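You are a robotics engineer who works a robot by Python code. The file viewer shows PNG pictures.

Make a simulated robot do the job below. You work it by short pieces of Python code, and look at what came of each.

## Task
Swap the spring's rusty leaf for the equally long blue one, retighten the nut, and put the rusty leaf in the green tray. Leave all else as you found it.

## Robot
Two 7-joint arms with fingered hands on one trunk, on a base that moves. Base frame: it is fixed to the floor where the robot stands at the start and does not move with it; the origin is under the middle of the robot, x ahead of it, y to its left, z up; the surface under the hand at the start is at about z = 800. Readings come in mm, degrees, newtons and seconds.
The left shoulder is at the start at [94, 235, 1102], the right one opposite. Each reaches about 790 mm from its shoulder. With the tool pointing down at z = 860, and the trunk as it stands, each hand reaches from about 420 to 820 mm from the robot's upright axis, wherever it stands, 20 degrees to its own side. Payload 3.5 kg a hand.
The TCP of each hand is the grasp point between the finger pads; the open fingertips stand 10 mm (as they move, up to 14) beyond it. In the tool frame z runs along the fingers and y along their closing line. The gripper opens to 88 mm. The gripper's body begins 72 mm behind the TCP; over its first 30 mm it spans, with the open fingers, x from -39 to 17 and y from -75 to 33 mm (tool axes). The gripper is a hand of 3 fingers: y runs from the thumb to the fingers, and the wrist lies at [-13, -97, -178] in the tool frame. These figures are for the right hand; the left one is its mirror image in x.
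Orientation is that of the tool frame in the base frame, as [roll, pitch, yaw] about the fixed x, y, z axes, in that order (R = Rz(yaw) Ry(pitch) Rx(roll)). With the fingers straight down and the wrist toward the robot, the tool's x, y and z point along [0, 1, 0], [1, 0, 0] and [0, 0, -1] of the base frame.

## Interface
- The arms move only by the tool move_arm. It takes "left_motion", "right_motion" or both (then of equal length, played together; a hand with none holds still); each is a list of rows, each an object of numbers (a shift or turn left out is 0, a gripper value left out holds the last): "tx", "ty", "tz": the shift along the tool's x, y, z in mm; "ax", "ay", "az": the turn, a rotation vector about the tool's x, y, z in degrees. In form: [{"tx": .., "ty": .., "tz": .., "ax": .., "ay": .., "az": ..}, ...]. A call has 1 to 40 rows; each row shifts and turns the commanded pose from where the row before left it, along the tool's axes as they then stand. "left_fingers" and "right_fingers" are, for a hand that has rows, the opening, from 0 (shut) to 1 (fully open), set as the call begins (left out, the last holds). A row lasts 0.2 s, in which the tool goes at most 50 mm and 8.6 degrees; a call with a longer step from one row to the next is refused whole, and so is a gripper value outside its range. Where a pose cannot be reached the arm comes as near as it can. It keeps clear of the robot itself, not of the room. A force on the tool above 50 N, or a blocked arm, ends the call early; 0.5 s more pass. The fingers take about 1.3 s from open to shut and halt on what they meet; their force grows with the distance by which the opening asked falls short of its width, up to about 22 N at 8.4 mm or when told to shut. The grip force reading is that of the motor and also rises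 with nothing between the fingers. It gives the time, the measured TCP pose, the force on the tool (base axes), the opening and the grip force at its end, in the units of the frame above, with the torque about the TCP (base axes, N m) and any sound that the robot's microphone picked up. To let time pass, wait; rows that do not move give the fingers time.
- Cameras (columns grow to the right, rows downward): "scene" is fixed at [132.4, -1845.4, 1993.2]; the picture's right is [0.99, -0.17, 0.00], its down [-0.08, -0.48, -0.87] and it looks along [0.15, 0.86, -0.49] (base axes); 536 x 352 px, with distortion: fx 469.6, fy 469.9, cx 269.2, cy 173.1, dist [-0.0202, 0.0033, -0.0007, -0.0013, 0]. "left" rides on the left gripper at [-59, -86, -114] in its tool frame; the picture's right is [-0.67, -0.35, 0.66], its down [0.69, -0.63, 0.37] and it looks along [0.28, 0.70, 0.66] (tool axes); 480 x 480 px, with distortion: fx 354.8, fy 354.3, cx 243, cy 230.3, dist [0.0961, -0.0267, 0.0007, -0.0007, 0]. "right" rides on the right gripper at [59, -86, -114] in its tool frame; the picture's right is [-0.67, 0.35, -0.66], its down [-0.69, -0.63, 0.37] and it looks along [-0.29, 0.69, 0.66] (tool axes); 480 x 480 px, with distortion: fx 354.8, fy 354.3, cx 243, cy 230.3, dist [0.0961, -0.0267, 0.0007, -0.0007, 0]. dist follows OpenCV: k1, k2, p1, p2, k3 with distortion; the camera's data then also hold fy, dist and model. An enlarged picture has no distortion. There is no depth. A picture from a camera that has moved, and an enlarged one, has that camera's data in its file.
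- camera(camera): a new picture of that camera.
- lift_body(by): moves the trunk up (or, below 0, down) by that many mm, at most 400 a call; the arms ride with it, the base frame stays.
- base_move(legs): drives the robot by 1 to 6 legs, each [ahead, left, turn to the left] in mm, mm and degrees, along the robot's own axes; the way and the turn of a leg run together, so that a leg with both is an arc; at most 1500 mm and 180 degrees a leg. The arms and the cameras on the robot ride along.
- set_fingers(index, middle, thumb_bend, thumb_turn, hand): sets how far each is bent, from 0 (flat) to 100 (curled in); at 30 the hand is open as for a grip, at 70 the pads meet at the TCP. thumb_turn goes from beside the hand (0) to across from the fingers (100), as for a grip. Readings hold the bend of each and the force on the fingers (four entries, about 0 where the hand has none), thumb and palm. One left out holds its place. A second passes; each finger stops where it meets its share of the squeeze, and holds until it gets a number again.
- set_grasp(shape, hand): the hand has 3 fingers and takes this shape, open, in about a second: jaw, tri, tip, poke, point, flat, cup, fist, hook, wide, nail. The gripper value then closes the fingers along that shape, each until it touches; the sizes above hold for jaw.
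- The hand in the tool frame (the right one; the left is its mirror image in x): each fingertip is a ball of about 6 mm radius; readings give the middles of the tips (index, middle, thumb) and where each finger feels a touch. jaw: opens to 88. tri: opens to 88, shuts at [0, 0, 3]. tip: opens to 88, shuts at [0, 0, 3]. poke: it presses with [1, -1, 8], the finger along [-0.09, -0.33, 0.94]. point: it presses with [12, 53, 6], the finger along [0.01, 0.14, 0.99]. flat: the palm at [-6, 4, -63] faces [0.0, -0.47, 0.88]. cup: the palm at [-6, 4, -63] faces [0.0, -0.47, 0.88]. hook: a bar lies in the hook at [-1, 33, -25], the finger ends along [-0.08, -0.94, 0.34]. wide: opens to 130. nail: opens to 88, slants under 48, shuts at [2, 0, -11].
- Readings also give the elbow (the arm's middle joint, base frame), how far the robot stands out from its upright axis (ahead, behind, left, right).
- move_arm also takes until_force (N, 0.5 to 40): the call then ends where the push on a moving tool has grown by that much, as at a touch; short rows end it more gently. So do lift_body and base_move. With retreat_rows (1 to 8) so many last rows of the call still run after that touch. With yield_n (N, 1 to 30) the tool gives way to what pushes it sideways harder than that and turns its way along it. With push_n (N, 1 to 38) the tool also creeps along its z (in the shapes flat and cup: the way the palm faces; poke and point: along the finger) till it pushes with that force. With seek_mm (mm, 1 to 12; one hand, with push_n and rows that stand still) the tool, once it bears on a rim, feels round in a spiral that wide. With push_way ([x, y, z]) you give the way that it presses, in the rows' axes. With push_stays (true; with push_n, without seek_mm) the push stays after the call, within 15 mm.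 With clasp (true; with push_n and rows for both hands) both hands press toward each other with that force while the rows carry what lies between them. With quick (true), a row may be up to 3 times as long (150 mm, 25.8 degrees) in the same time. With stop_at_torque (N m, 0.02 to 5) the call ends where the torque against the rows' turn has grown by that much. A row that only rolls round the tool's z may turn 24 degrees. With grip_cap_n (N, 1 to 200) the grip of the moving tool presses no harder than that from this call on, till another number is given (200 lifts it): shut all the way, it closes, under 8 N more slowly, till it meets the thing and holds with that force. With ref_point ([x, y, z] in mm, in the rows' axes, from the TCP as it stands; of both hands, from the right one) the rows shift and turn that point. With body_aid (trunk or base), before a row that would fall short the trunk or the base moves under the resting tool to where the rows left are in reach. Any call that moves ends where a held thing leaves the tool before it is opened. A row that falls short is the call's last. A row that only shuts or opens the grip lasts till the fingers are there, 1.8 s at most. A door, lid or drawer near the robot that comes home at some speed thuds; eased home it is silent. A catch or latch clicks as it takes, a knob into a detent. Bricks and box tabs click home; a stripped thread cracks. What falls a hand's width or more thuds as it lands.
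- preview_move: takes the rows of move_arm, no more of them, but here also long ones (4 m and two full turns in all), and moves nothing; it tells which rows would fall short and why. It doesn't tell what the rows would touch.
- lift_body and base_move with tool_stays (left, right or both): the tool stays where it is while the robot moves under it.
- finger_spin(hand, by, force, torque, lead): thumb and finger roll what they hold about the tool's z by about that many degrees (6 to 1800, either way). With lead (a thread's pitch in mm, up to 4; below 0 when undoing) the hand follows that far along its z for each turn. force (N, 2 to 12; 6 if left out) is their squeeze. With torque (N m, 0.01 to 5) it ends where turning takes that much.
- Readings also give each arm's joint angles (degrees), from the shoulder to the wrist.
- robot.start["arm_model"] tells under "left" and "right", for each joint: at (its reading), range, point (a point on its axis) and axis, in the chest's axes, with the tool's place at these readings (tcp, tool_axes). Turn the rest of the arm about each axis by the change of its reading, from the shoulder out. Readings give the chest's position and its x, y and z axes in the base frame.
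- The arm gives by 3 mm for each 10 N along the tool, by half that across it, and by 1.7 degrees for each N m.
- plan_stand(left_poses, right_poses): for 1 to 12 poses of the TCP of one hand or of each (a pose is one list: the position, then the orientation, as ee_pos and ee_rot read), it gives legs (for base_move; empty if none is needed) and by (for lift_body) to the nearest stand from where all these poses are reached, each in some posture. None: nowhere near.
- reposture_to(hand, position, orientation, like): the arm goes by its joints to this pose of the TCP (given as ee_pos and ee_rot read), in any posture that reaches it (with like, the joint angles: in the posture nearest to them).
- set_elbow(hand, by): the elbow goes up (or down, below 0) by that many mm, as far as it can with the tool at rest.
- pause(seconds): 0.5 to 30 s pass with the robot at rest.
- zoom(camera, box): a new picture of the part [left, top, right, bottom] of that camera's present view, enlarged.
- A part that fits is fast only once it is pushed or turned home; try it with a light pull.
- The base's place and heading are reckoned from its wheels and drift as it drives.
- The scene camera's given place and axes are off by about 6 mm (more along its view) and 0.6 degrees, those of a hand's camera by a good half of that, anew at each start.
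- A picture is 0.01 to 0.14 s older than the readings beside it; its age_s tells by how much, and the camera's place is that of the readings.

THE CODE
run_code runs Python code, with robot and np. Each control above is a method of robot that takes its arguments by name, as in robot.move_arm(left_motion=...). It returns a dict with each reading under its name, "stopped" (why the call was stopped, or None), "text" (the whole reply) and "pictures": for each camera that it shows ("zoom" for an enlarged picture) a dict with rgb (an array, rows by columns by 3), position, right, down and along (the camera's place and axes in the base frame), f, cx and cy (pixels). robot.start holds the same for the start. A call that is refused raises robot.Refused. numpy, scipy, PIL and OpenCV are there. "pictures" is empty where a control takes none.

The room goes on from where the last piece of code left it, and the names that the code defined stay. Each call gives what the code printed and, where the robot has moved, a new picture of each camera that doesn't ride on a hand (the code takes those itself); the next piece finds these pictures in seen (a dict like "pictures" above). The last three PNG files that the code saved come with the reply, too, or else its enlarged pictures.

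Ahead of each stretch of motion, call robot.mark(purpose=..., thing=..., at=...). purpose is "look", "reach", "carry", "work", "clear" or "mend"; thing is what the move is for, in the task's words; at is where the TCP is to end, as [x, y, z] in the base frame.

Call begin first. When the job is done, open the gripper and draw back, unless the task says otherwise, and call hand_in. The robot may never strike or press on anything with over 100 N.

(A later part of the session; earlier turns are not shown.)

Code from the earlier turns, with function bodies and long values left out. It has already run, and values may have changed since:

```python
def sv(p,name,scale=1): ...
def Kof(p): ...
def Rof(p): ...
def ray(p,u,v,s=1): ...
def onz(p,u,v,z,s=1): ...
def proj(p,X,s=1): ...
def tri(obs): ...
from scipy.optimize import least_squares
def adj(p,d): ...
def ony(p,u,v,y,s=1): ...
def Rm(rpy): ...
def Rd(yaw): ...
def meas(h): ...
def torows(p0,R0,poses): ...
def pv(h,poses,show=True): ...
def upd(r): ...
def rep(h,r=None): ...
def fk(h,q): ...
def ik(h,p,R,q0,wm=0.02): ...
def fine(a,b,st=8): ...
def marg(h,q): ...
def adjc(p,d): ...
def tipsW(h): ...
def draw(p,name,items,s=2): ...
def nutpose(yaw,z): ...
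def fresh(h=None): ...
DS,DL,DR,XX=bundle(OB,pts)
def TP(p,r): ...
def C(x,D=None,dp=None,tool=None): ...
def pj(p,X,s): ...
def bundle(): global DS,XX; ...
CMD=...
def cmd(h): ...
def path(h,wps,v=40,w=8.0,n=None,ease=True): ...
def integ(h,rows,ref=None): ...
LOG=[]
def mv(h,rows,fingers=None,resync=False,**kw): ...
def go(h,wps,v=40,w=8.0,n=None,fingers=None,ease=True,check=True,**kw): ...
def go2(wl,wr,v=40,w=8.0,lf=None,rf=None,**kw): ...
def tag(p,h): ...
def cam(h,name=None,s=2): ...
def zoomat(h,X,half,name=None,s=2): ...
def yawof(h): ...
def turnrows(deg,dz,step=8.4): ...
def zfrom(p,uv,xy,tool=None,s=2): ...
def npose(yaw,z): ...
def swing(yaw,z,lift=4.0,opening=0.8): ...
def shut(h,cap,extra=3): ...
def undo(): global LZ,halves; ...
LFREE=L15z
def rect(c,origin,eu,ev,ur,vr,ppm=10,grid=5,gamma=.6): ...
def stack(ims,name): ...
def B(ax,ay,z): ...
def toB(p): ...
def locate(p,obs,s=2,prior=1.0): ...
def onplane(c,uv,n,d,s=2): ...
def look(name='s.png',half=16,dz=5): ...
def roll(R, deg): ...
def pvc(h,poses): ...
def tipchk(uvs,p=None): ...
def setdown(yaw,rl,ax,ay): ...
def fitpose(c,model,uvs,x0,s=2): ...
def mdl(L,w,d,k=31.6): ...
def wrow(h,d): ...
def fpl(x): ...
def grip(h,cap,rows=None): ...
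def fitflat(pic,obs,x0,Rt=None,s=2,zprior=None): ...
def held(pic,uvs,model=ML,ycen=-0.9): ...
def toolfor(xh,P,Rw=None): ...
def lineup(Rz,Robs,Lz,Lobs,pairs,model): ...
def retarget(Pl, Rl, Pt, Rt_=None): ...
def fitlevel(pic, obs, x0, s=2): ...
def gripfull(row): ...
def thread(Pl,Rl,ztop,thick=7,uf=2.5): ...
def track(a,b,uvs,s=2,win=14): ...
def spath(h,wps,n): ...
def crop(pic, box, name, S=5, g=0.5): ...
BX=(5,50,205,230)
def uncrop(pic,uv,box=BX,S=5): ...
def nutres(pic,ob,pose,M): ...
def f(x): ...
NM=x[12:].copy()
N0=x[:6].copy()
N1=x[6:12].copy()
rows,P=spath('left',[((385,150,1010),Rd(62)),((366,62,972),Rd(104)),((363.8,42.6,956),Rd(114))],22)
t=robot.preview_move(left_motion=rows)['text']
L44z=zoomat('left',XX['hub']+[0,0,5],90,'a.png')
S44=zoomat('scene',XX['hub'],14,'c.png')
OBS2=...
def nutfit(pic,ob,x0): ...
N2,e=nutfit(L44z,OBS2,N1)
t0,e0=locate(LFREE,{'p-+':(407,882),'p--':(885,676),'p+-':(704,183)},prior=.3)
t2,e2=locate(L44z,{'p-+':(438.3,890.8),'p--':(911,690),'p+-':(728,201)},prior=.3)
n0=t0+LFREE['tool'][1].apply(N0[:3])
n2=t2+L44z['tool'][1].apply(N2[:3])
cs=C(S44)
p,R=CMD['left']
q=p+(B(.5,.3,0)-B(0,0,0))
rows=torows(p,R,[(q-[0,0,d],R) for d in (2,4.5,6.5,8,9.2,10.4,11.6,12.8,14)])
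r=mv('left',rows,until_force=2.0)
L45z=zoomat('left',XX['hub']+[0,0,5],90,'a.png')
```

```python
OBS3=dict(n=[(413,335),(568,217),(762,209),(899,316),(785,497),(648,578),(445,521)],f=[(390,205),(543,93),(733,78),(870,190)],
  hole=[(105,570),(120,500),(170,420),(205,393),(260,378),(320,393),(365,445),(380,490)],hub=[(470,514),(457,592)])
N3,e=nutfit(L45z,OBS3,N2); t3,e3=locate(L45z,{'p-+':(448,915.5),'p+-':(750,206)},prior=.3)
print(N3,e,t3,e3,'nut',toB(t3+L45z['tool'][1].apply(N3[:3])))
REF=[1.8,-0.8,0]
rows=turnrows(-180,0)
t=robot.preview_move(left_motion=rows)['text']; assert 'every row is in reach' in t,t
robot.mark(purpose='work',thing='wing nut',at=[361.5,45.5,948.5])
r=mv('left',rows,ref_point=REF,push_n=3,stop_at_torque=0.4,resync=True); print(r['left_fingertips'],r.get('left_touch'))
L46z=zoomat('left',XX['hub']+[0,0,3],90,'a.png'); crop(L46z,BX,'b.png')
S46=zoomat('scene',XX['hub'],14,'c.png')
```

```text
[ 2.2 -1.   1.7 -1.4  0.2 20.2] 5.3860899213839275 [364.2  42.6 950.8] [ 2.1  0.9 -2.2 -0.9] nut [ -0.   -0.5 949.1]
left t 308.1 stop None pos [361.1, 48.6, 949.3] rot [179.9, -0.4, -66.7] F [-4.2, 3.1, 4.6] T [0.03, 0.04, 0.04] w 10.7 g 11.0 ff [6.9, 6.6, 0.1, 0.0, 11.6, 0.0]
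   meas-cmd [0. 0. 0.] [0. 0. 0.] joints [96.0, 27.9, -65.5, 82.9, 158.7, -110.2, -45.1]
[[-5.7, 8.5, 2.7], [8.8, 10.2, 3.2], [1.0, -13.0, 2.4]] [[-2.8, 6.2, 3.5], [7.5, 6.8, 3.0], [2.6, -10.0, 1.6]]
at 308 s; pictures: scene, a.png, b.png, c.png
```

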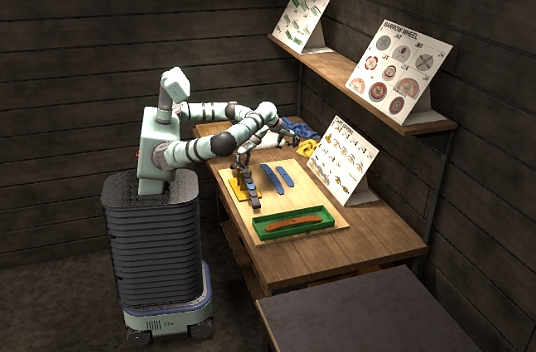

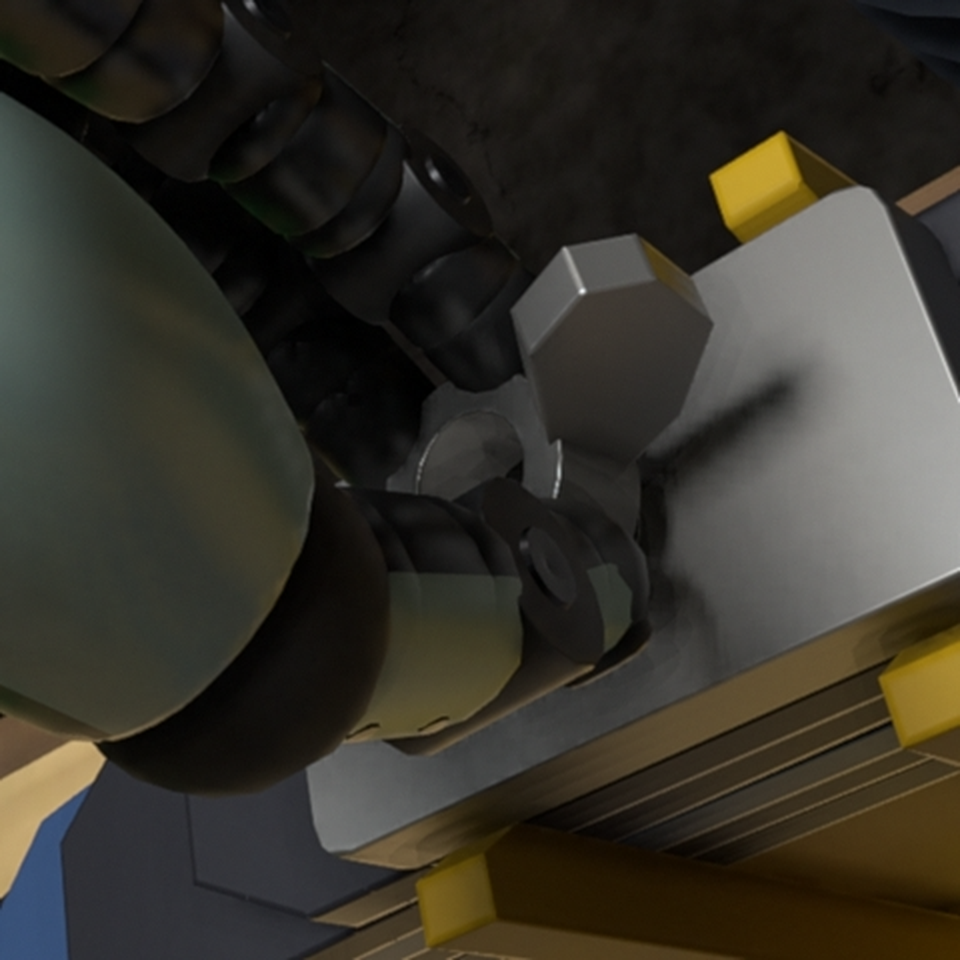

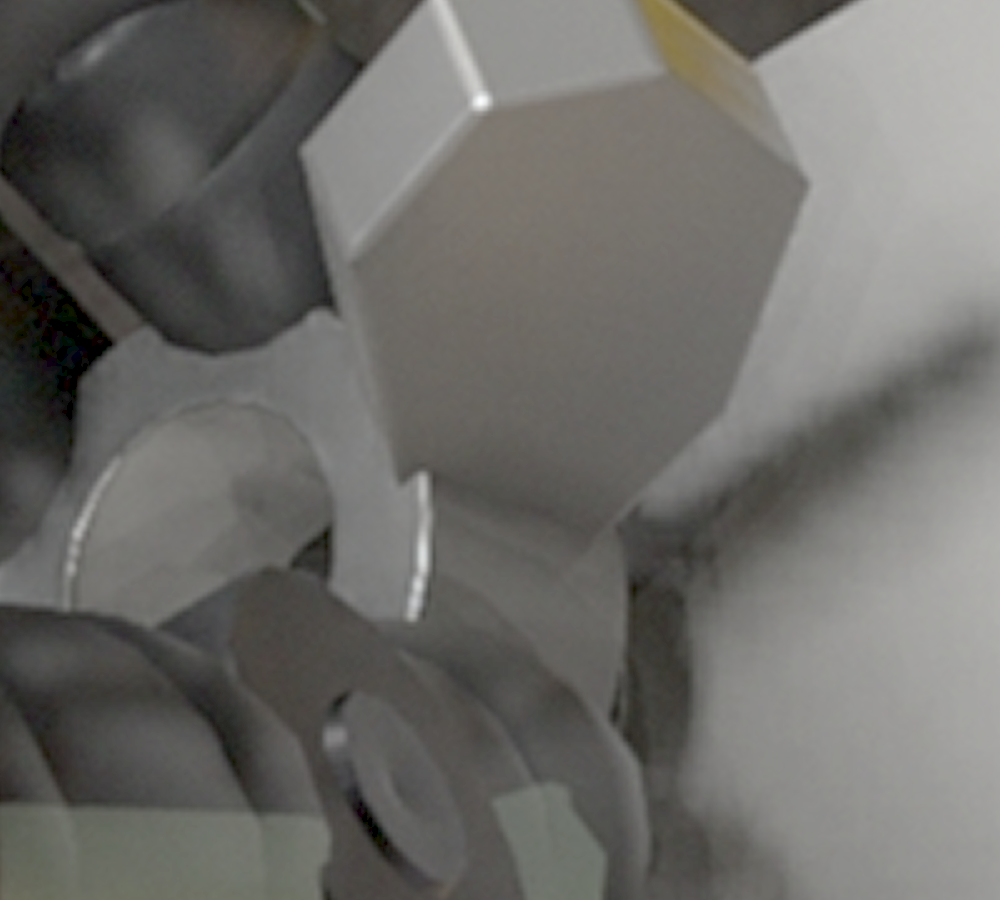

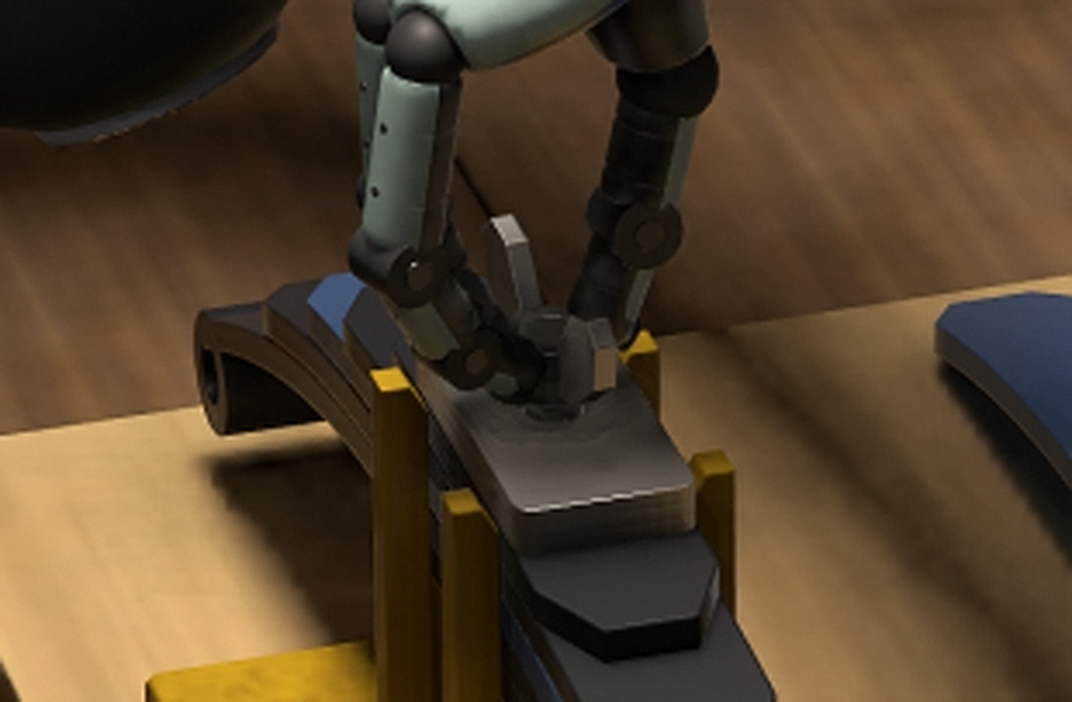

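```python
OBS4=dict(n=[(355,265),(482,102),(665,73),(808,184),(722,415),(590,552),(403,484)],f=[(300,153),None,None,(750,62)],
  hole=[(67,590),(78,535),(110,470),(160,422),(222,402),(280,415),(318,465),(333,530)],hub=[(423,478),(425,550),(412,615)])
N4,e=nutfit(L46z,OBS4,N3); t4,e4=locate(L46z,{'p+-':(457,899.5),'p-+':(756,180)} ,prior=.3)
print(N4,e,t4,e4,'nut',toB(t4+L46z['tool'][1].apply(N4[:3])))
w=wrow('left',[-.25,.2,1.0]); print(w)
r=mv('left',[w,wrow('left',[-.25,.2,1.0]),wrow('left',[0,0,.8]),{},{},{}]); print(r.get('left_mean force'),r.get('left_touch'))
S47=zoomat('scene',XX['hub'],14,'c.png')
```

```text
[ 3.9 -0.8  1.6 -2.2 -0.5  7.7] 11.051243174527201 [360.6  47.2 948.5] [ 0.5  0.2 -0.6 -0.2] nut [ -0.4  -0.1 946.9]
{'tx': -0.27558750544208754, 'ty': 0.15225099449722843, 'tz': -1.0016841625576458}
left t 309.3 stop None pos [361.8, 47.5, 949.8] rot [-179.9, -0.4, -66.7] F [-2.3, 2.2, -0.6] T [-0.02, 0.03, 0.02] w 11.2 g 10.4 ff [5.8, 6.0, 0.1, 0.0, 10.9, 0.0]
   meas-cmd [ 1.2 -1.5 -2.3] [ 0.1 -0.2  0. ] joints [96.1, 28.0, -65.5, 83.2, 158.7, -110.2, -44.8]
[-1.87, 1.82, -1.05] [[-2.7, 5.1, 3.6], [7.7, 7.0, 3.1], [2.3, -10.3, 1.2]]
at 309 s; pictures: scene, c.png
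```

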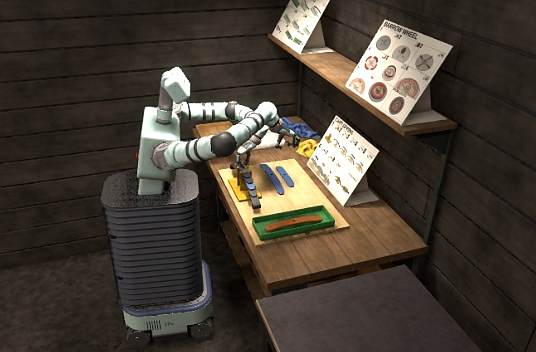

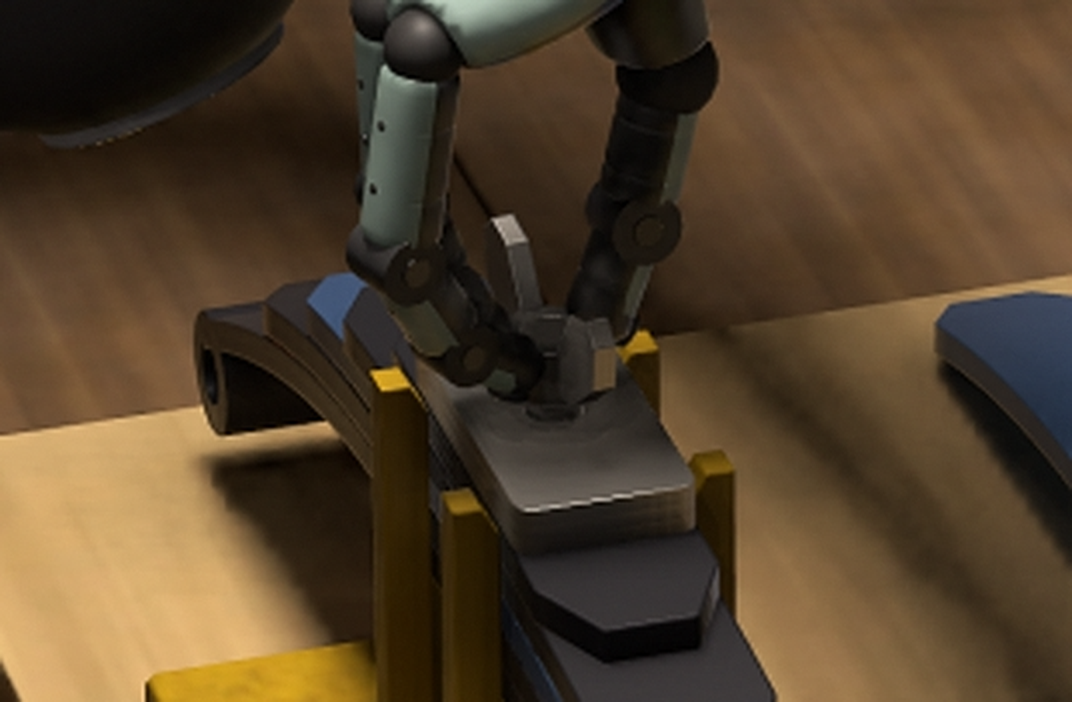

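```python
r=mv('left',[wrow('left',[-.2,.2,1.4]),{},{},{}]); print(r.get('left_mean force'),r.get('left_touch'))
S48=zoomat('scene',XX['hub'],14,'c.png')
L48z=zoomat('left',XX['hub']+[0,0,3],90,'a.png')
```

```text
left t 310.2 stop None pos [361.0, 47.4, 950.9] rot [-180.0, -0.3, -66.7] F [-1.4, 1.8, -5.4] T [0.04, 0.01, 0.03] w 11.1 g 11.1 ff [5.5, 5.3, 0.0, 0.0, 9.6, 0.0]
   meas-cmd [ 0.6 -1.8 -2.6] [ 0.1 -0.1  0. ] joints [96.3, 28.0, -65.5, 83.2, 159.0, -110.3, -44.6]
[-1.75, 1.74, -4.76] [[-2.8, 6.1, 2.6], [7.8, 7.0, 3.1], [1.5, -9.7, 2.5]]
at 310 s; pictures: scene, c.png, a.png
```

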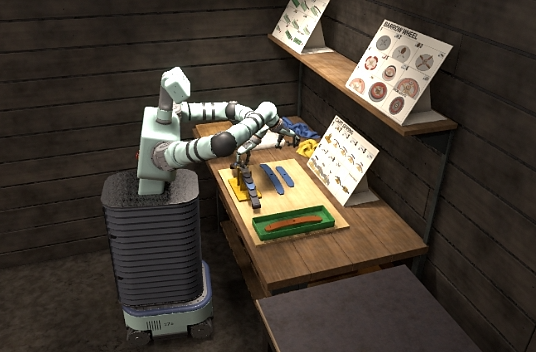

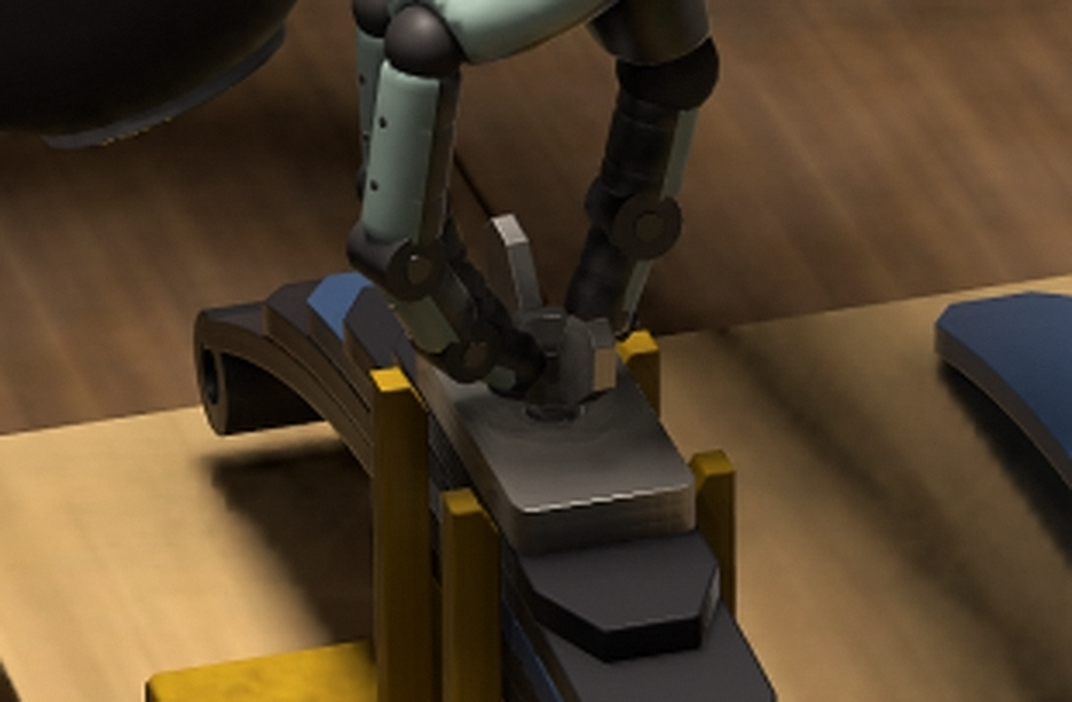

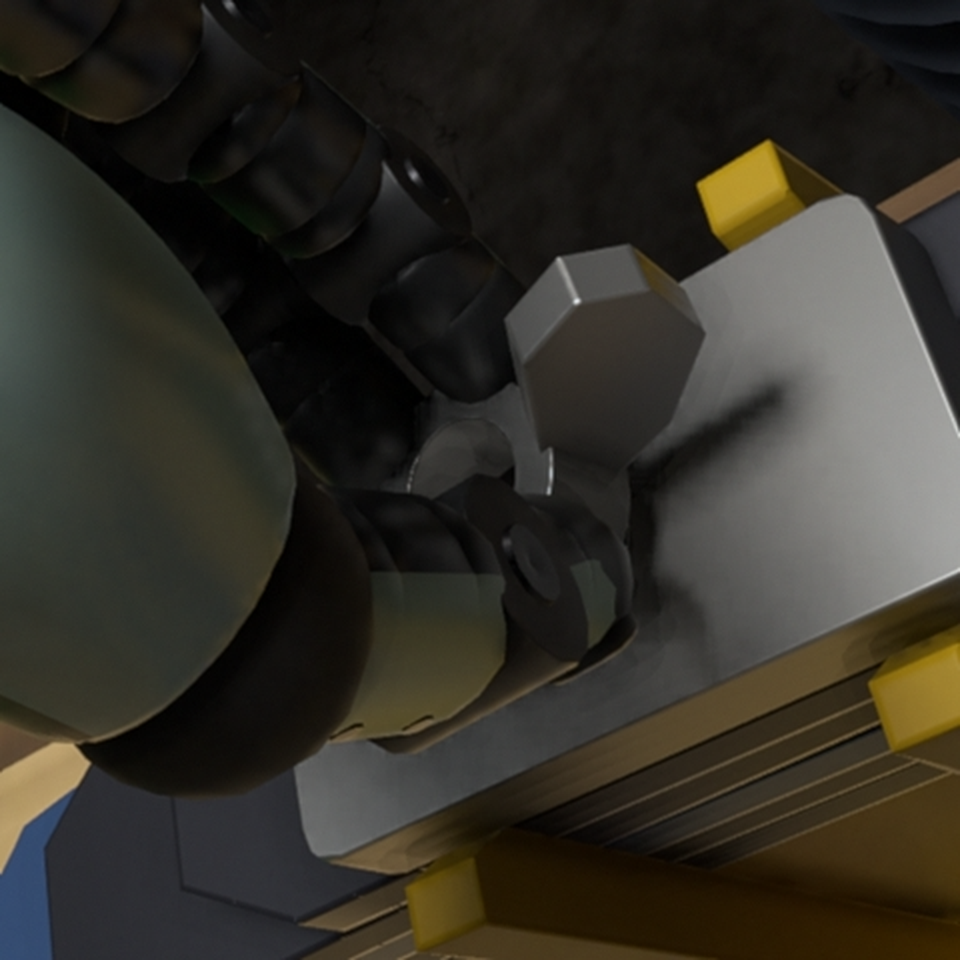

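```python
t5,e5=locate(L48z,{'p+-':(446,903),'p-+':(742,188)},prior=.3); print(t5,e5)
CMD['left']=(t5-np.array([-.26,.26,-1.43]),CMD['left'][1]); print(CMD['left'][0],yawof('left'))
HC=np.array([362.9,44.2]); REF=[2.0,-0.9,0]
print(npose(114,948.3)[0])
robot.mark(purpose='work',thing='wing nut',at=list(npose(114,948.3)[0]))
r=swing(114,948.3,lift=3.0)
LZ=zoomat('left',XX['hub'],90,'a.png'); LZ['cmd']=CMD['left']
S49=zoomat('scene',XX['hub'],14,'c.png')
```

```text
[360.5  47.4 950.2] [ 0.1  0.  -0.1 -0. ]
[360.7  47.2 951.6] -66.69999999999999
[364.5  42.7 948.3]
left t 316.0 stop None pos [363.9, 43.8, 948.2] rot [179.9, 0.7, 113.8] F [0.5, -0.5, 0.3] T [0.06, -0.02, -0.01] w 71.6 g 0.1 ff [0.0, 0.0, 0.1, 0.0, 0.0, 0.0]
   meas-cmd [-0.6  1.1 -0.1] [-0.2 -0.3 -0.2] joints [133.2, 23.8, -99.2, 111.6, 116.3, -100.4, 168.5]
at 316 s; pictures: scene, a.png, c.png
```

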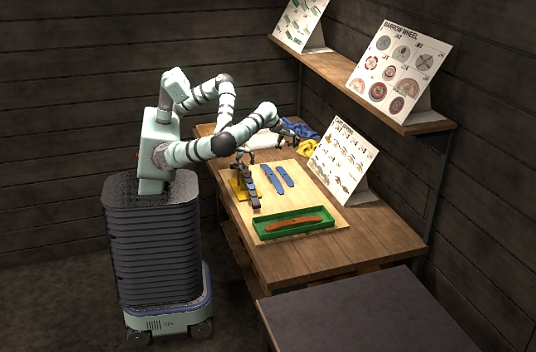

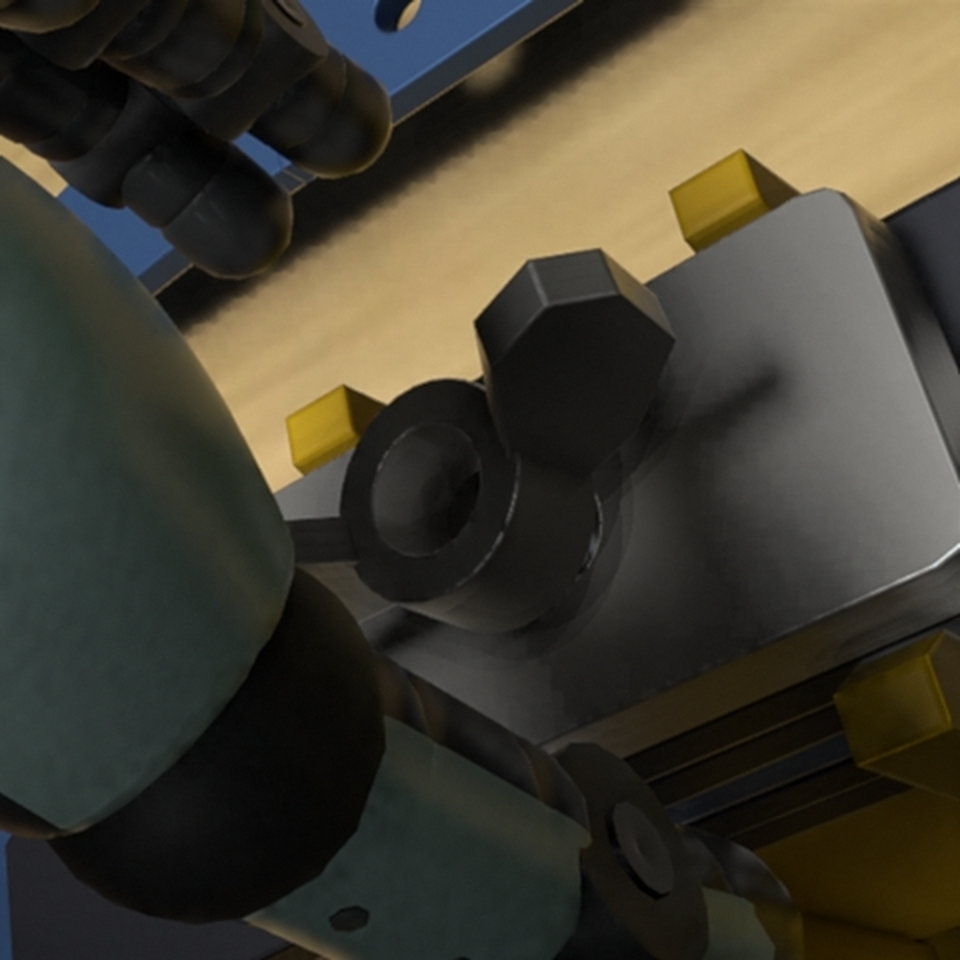

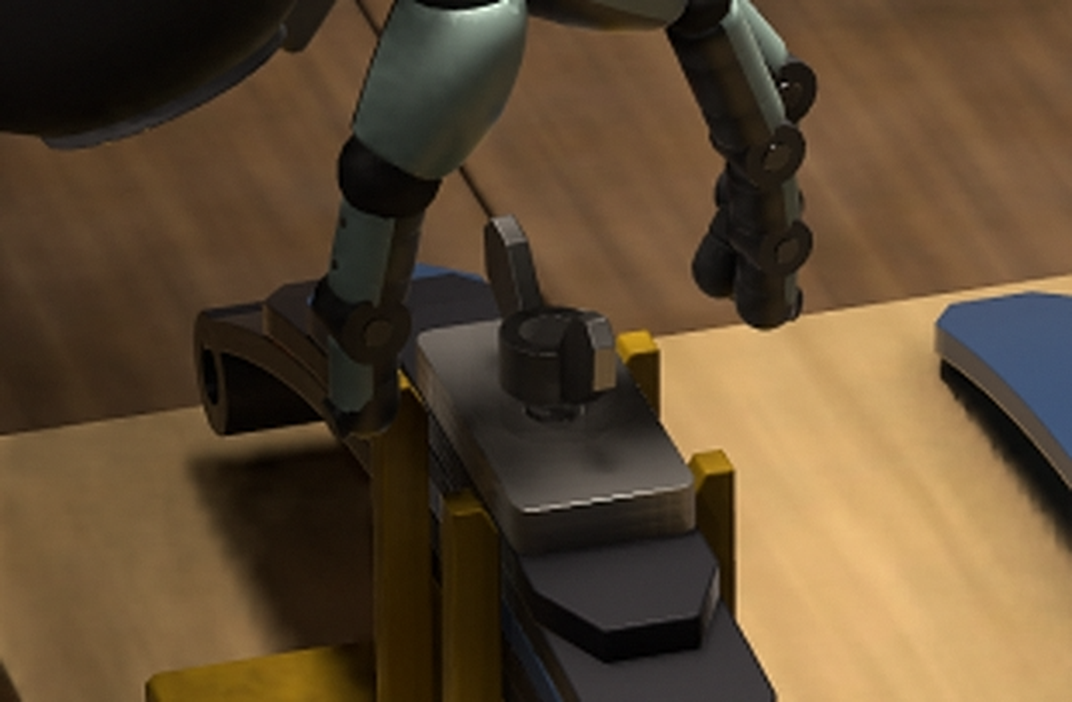

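```python
t6,e6=locate(LZ,{'p--':(894,711),'p+-':(717,201),'p++':(323,429)},prior=.3); print('tcp',t6,e6,'cmd',CMD['left'][0])
c=C(LZ,tool=(t6,LZ['tool'][1]))
def hubz(c,uv):
    so=least_squares(lambda z:pj(c,np.r_[XX['hub'][:2],z[0]],2)-uv,[945.]); return so.x[0],so.fun
hz,e=hubz(c,(426,489)); print('hub top',hz,e,'in tool',LZ['tool'][1].inv().apply(np.r_[XX['hub'][:2],hz]-t6))
```

```text
tcp [364.5  41.4 950.1] [ 3.2 -2.2 -2.9  1.4 -1.1  1.3] cmd [364.5  42.7 948.3]
hub top 948.3393179108655 [ 0.5 -1.1] in tool [ 3.2 -0.4  1.7]
at 316 s; pictures: none, as the robot has not moved
```

```python
REF=[2.5,-1.1,0]
p,R=CMD['left']; HC=(p+R.apply(REF))[:2]+R.apply([.3,0,0])[:2]; print(HC)
ZG=948.3; nh=1
def ftool(r): return CMD['left'][1].inv().apply(r.get('left_mean force') or r['left_wrist_force']).round(1)
def runon(deg=180,tq=0.3,cap=11):
    global nh,ZG
    r=shut('left',cap); print('  F tool at grip',ftool(r))
    assert r['left_finger forces'][4]>3 and r['left_width']<16
    rows=turnrows(-deg,-0.8*deg/180)
    t=robot.preview_move(left_motion=rows)['text']; assert 'every row is in reach' in t,t
    r=mv('left',rows,ref_point=REF,stop_at_torque=tq); nh+=1; ZG-=0.8*deg/180
    print('half',nh,'F tool',ftool(r),r['left_fingertips'],r.get('left_touch')); return r
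def back(yaw=114,name='a.png'):
    global LZ
    r=swing(yaw,max(ZG,941.2),lift=3.0)
    LZ=zoomat('left',XX['hub'],90,name); LZ['cmd']=CMD['left']; return r
robot.mark(purpose='work',thing='wing nut',at=list(npose(-66,ZG-.8)[0]))
r=runon()
if not r['stopped']:
    robot.mark(purpose='work',thing='wing nut',at=list(npose(114,ZG)[0]))
    back(); S50=zoomat('scene',XX['hub'],14,'c.png')
```

```text
[362.4  44.8]
left t 319.1 stop None pos [365.5, 42.6, 948.7] rot [179.8, 0.5, 113.7] F [1.8, 0.0, 0.1] T [0.01, 0.0, -0.07] w 9.8 g 9.6 ff [5.3, 4.9, 0.0, 0.1, 7.7, 0.0]
   meas-cmd [ 1.  -0.1  0.4] [ 0.  -0.3 -0.3] joints [133.2, 23.8, -99.2, 111.6, 116.3, -100.4, 168.4]
   tips [[-5.3, 7.3, 3.2], [10.6, 9.9, 3.9], [0.2, -13.7, 1.9]] touch [[-3.8, 4.8, 3.0], [9.1, 5.4, 3.9], [0.8, -9.5, 1.6]]
  F tool at grip [-0.1  0.4  0.1]
left t 324.1 stop None pos [360.3, 48.5, 948.4] rot [179.8, -0.6, -65.6] F [-4.4, 4.9, 0.5] T [-0.03, 0.03, 0.02] w 8.7 g 11.2 ff [7.5, 7.2, 0.0, 0.0, 11.4, 0.1]
   meas-cmd [-0.2  2.1  0.9] [-0.2  0.   0.4] joints [96.6, 28.8, -66.5, 83.8, 158.4, -107.9, -45.7]
half 2 F tool [-6.3  2.  -0.5] [[-5.1, 7.3, 3.6], [10.6, 9.9, 3.9], [-0.6, -13.5, 2.0]] [[-2.8, 5.3, 3.1], [7.2, 6.8, 4.6], [1.0, -9.9, 2.2]]
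left t 330.4 stop None pos [364.0, 44.3, 949.1] rot [180.0, 0.5, 114.1] F [0.1, 0.4, 0.5] T [-0.05, -0.01, 0.0] w 69.6 g 0.2 ff [0.1, 0.0, 0.1, 0.0, 0.0, 0.1]
   meas-cmd [-0.4  1.3  1.6] [-0.  -0.1  0.1] joints [135.0, 23.5, -100.5, 111.6, 116.7, -98.2, 167.8]
at 330 s; pictures: scene, a.png, c.png
```

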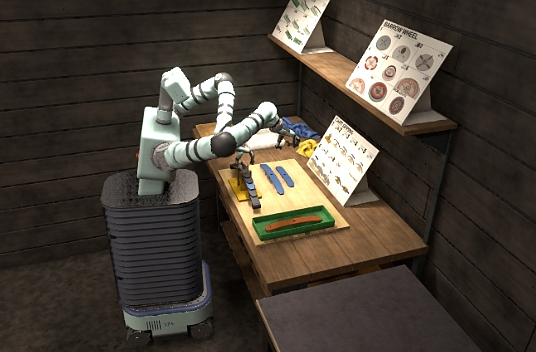

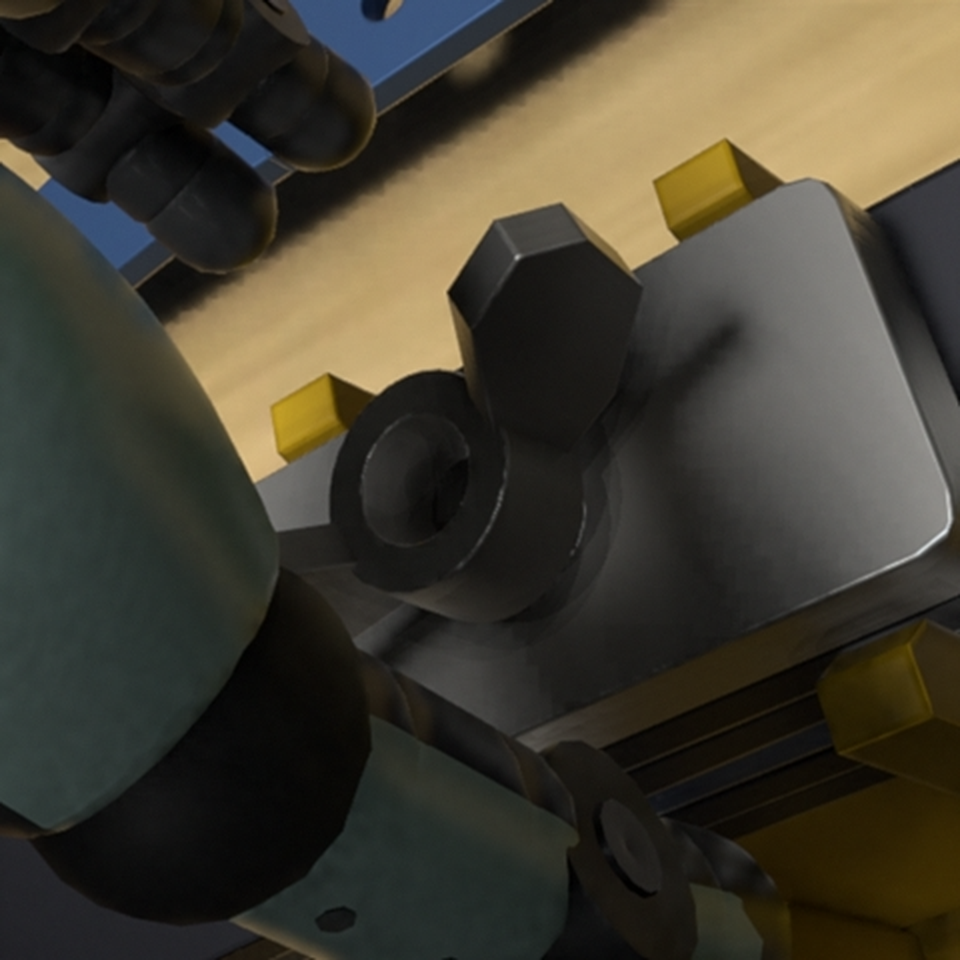

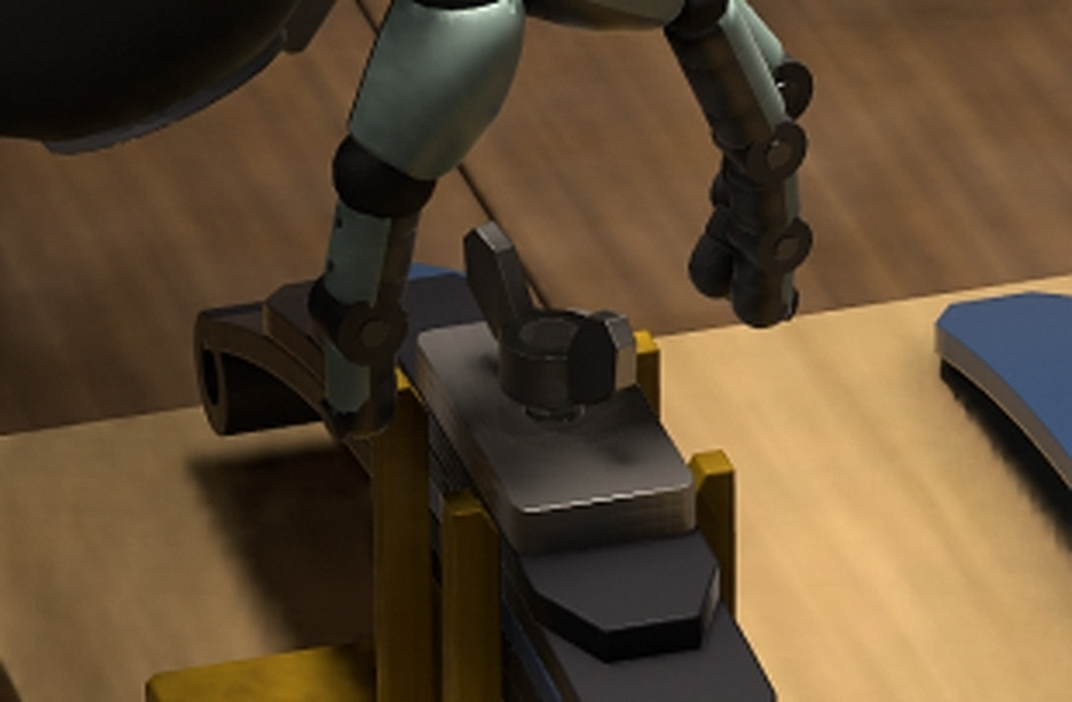

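```python
def where(pic,posts,hub):
    t,e=locate(pic,posts,prior=.3); c=C(pic,tool=(t,pic['tool'][1])); hz,e2=hubz(c,hub)
    print('tcp',t,'cmd',pic['cmd'][0],'hub top %.1f'%hz,e2,'in tool',pic['tool'][1].inv().apply(np.r_[XX['hub'][:2],hz]-t)); return t,hz
where(LZ,{'p--':(879,700),'p+-':(702,190),'p++':(308,417)},(415,480))
p,R=CMD['left']; REF=[3.0,-1.2,0]; HC=(p+R.apply(REF))[:2]+R.apply([-.2,0,0])[:2]
for i in range(2):
    robot.mark(purpose='work',thing='wing nut',at=list(npose(-66,ZG-.8)[0]))
    r=runon()
    if r['stopped']: break
    ZG-=0.2
    robot.mark(purpose='work',thing='wing nut',at=list(npose(114,ZG)[0]))
    r=back(name='ab'[i]+'.png')
    if r['stopped']: break
S51=zoomat('scene',XX['hub'],14,'c.png')
```

```text
tcp [364.2  41.6 949.9] cmd [364.4  43.  947.5] hub top 947.7 [ 0.5 -1.3] in tool [ 2.9 -0.1  2.2]
left t 333.1 stop None pos [365.0, 43.7, 947.4] rot [179.9, 0.5, 114.0] F [1.8, -1.5, 1.0] T [-0.01, -0.03, 0.03] w 10.5 g 10.5 ff [6.5, 3.5, 0.1, 0.1, 7.7, 0.0]
   meas-cmd [ 0.6  0.7 -0.1] [-0.  -0.2  0. ] joints [135.0, 23.5, -100.5, 111.7, 116.6, -98.2, 167.8]
   tips [[-5.4, 8.5, 3.9], [10.6, 10.3, 3.4], [-0.8, -14.1, 2.2]] touch [[-4.0, 5.9, 4.6], [8.5, 5.6, 4.2], [0.6, -9.4, 2.0]]
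  F tool at grip [-0.3  0.5  0. ]
left t 338.2 stop None pos [360.5, 50.0, 949.5] rot [179.8, -0.4, -65.6] F [-0.1, 3.1, -0.3] T [0.02, -0.01, 0.03] w 9.9 g 11.1 ff [5.9, 6.7, 0.0, 0.0, 10.5, 0.0]
   meas-cmd [0.7 2.5 2.8] [-0.   0.1  0.4] joints [97.1, 29.3, -67.6, 84.2, 158.8, -106.8, -46.4]
half 3 F tool [-2.9 -1.2  0.3] [[-3.8, 7.6, 2.9], [10.2, 9.7, 3.2], [-0.1, -14.2, 1.6]] [[-1.7, 3.3, 3.1], [7.8, 6.8, 2.9], [1.7, -9.9, 1.6]]
left t 343.5 stop None pos [364.8, 42.8, 947.4] rot [179.9, 0.4, 114.4] F [0.1, -0.4, 0.0] T [0.0, -0.02, -0.02] w 71.4 g 0.1 ff [0.0, 0.0, 0.1, 0.0, 0.1, 0.0]
   meas-cmd [0.3 0.  0.9] [ 0.1 -0.2  0.4] joints [136.6, 22.9, -102.0, 111.3, 116.9, -96.1, 167.1]
left t 346.6 stop None pos [365.3, 42.8, 947.3] rot [179.9, 0.4, 114.4] F [1.8, -1.1, -0.4] T [-0.03, -0.02, 0.02] w 11.1 g 7.9 ff [4.3, 5.4, 0.0, 0.0, 6.6, 0.1]
   meas-cmd [0.8 0.  0.8] [ 0.1 -0.2  0.4] joints [136.6, 22.9, -102.0, 111.3, 116.9, -96.1, 167.1]
   tips [[-5.7, 8.6, 3.4], [8.9, 9.5, 4.3], [-1.0, -13.2, 2.1]] touch [[-3.5, 6.8, 3.1], [7.0, 6.8, 3.3], [1.0, -10.3, 1.9]]
  F tool at grip [-0.3  0.5  0. ]
left t 351.6 stop None pos [360.3, 48.0, 949.2] rot [179.7, -0.5, -65.9] F [1.2, -0.6, 0.3] T [-0.02, 0.0, 0.06] w 9.9 g 11.0 ff [6.2, 5.6, 0.0, 0.1, 10.0, 0.1]
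   meas-cmd [0.4 0.7 3.5] [-0.2  0.1  0.1] joints [98.4, 29.6, -69.0, 84.1, 159.6, -105.8, -47.7]
half 4 F tool [ 1.  -0.9 -0.3] [[-6.2, 8.5, 2.8], [9.3, 9.8, 2.8], [1.5, -15.3, 1.9]] [[-4.7, 4.7, 2.3], [6.3, 7.0, 2.1], [1.0, -10.8, 3.3]]
left t 357.0 stop None pos [365.9, 43.9, 948.9] rot [-179.9, 0.3, 114.1] F [0.1, 0.1, -0.4] T [0.03, -0.03, -0.02] w 72.4 g 0.1 ff [0.1, 0.0, 0.0, 0.0, 0.1, 0.0]
   meas-cmd [1.4 1.1 3.4] [0.1 0.  0.1] joints [138.2, 22.7, -103.6, 111.3, 117.0, -93.2, 165.4]
at 357 s; pictures: scene, a.png, b.png, c.png
```

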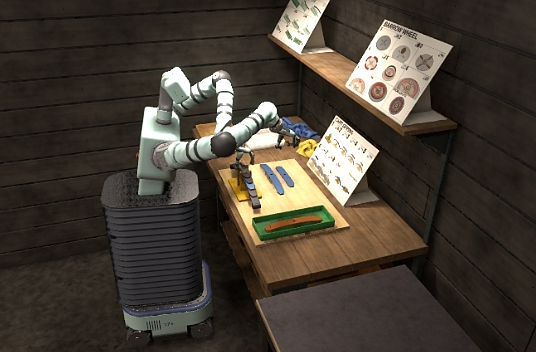

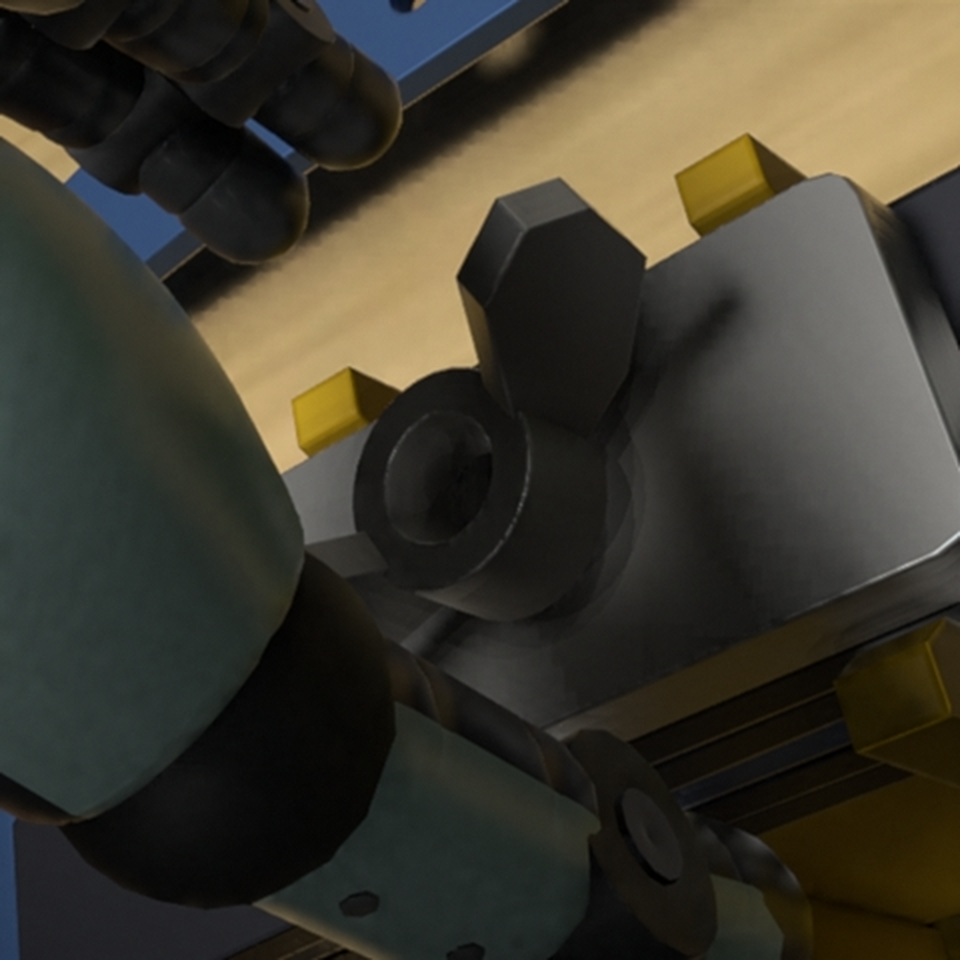

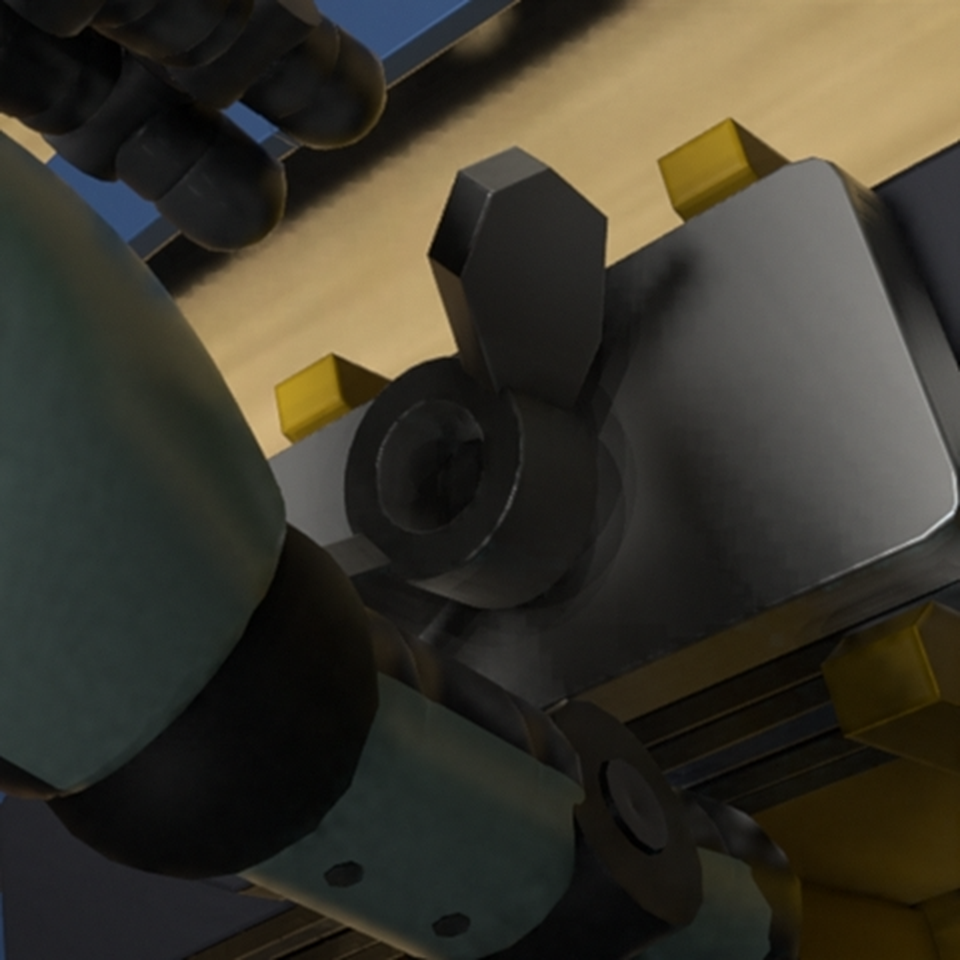

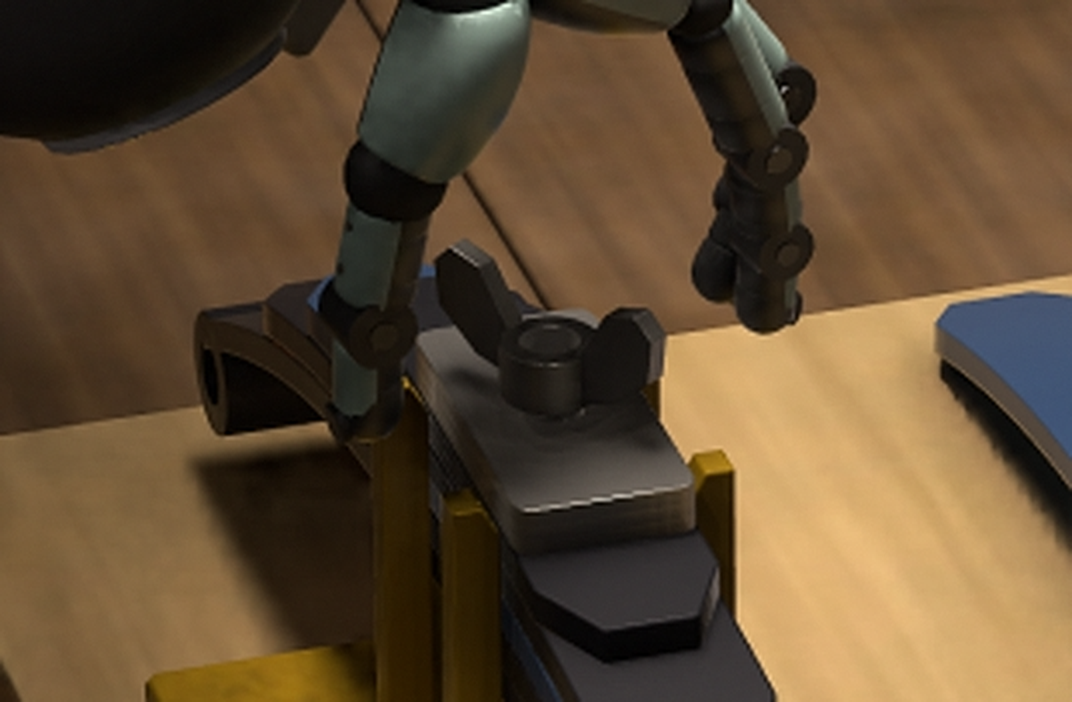

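```python
t,hz=where(LZ,{'p--':(883,683),'p+-':(707,170),'p++':(311,397)},(430,467))
def wingdir(pic,t,hz,uv):
    # uv: near top vertex of the wing (r 22.8, 14.7 over the hub's top, 2.1 off the middle plane)
    c=C(pic,tool=(t,pic['tool'][1]))
    def f(x):
        R=Rd(x[0]); return pj(c,np.r_[XX['hub'][:2],hz]+R.apply([-22.8,-2.1,-14.7]),2)-uv
    so=least_squares(f,[yawof('left')]); print('wing heading %.0f'%so.x[0],so.fun); return so.x[0]
wingdir(LZ,t,hz,(493,192))
print([(j['at'],j['range']) for j in robot.start['arm_model']['left']['joints']] if 'joints' in robot.start['arm_model']['left'] else robot.start['arm_model']['left'])
print([l for l in LOG[-1].split('\n') if 'allow' in l])
```

```text
tcp [364.6  41.7 949.3] cmd [364.5  42.8 945.5] hub top 946.1 [ 0.4 -0.9] in tool [ 3.  -0.6  3.2]
wing heading 129 [ 5.2 -5.1]
{'at': [89.58, 94.79, -32.82, 118.24, 132.46, -115.6, 87.94], 'range': [[-66.0, 170.0], [-23.0, 147.0], [-147.0, 147.0], [2.0, 144.0], [-164.0, 164.0], [-164.0, 164.0], [-172.0, 172.0]], 'point': [[36.0, 172.2, 0.7], [55.8, 233.7, 19.8], [75.1, 318.0, 45.8], [135.5, 504.4, 128.8], [181.9, 453.9, 195.9], [253.5, 306.6, 300.5], [295.2, 306.6, 264.6]], 'axis': [[0.0012, -0.9551, -0.2963], [0.0041, -0.2962, 0.9551], [-0.2136, -0.9333, -0.2886], [0.8188, -0.0098, -0.574], [-0.3684, 0.7578, -0.5385], [-0.9442, -0.032, -0.3278], [-0.7567, -0.0008, 0.6538]], 'slides': [False, False, False, False, False, False, False], 'tcp': [385.8, 294.0, 147.1], 'tool_axes': [[-0.0009, 1.0, 0.0001], [0.9775, 0.0009, 0.2109], [0.2109, 0.0003, -0.9775]]}
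["left joints allow a turn about the tool's z of: [190.0, -20.0]"]
at 357 s; pictures: none, as the robot has not moved
```

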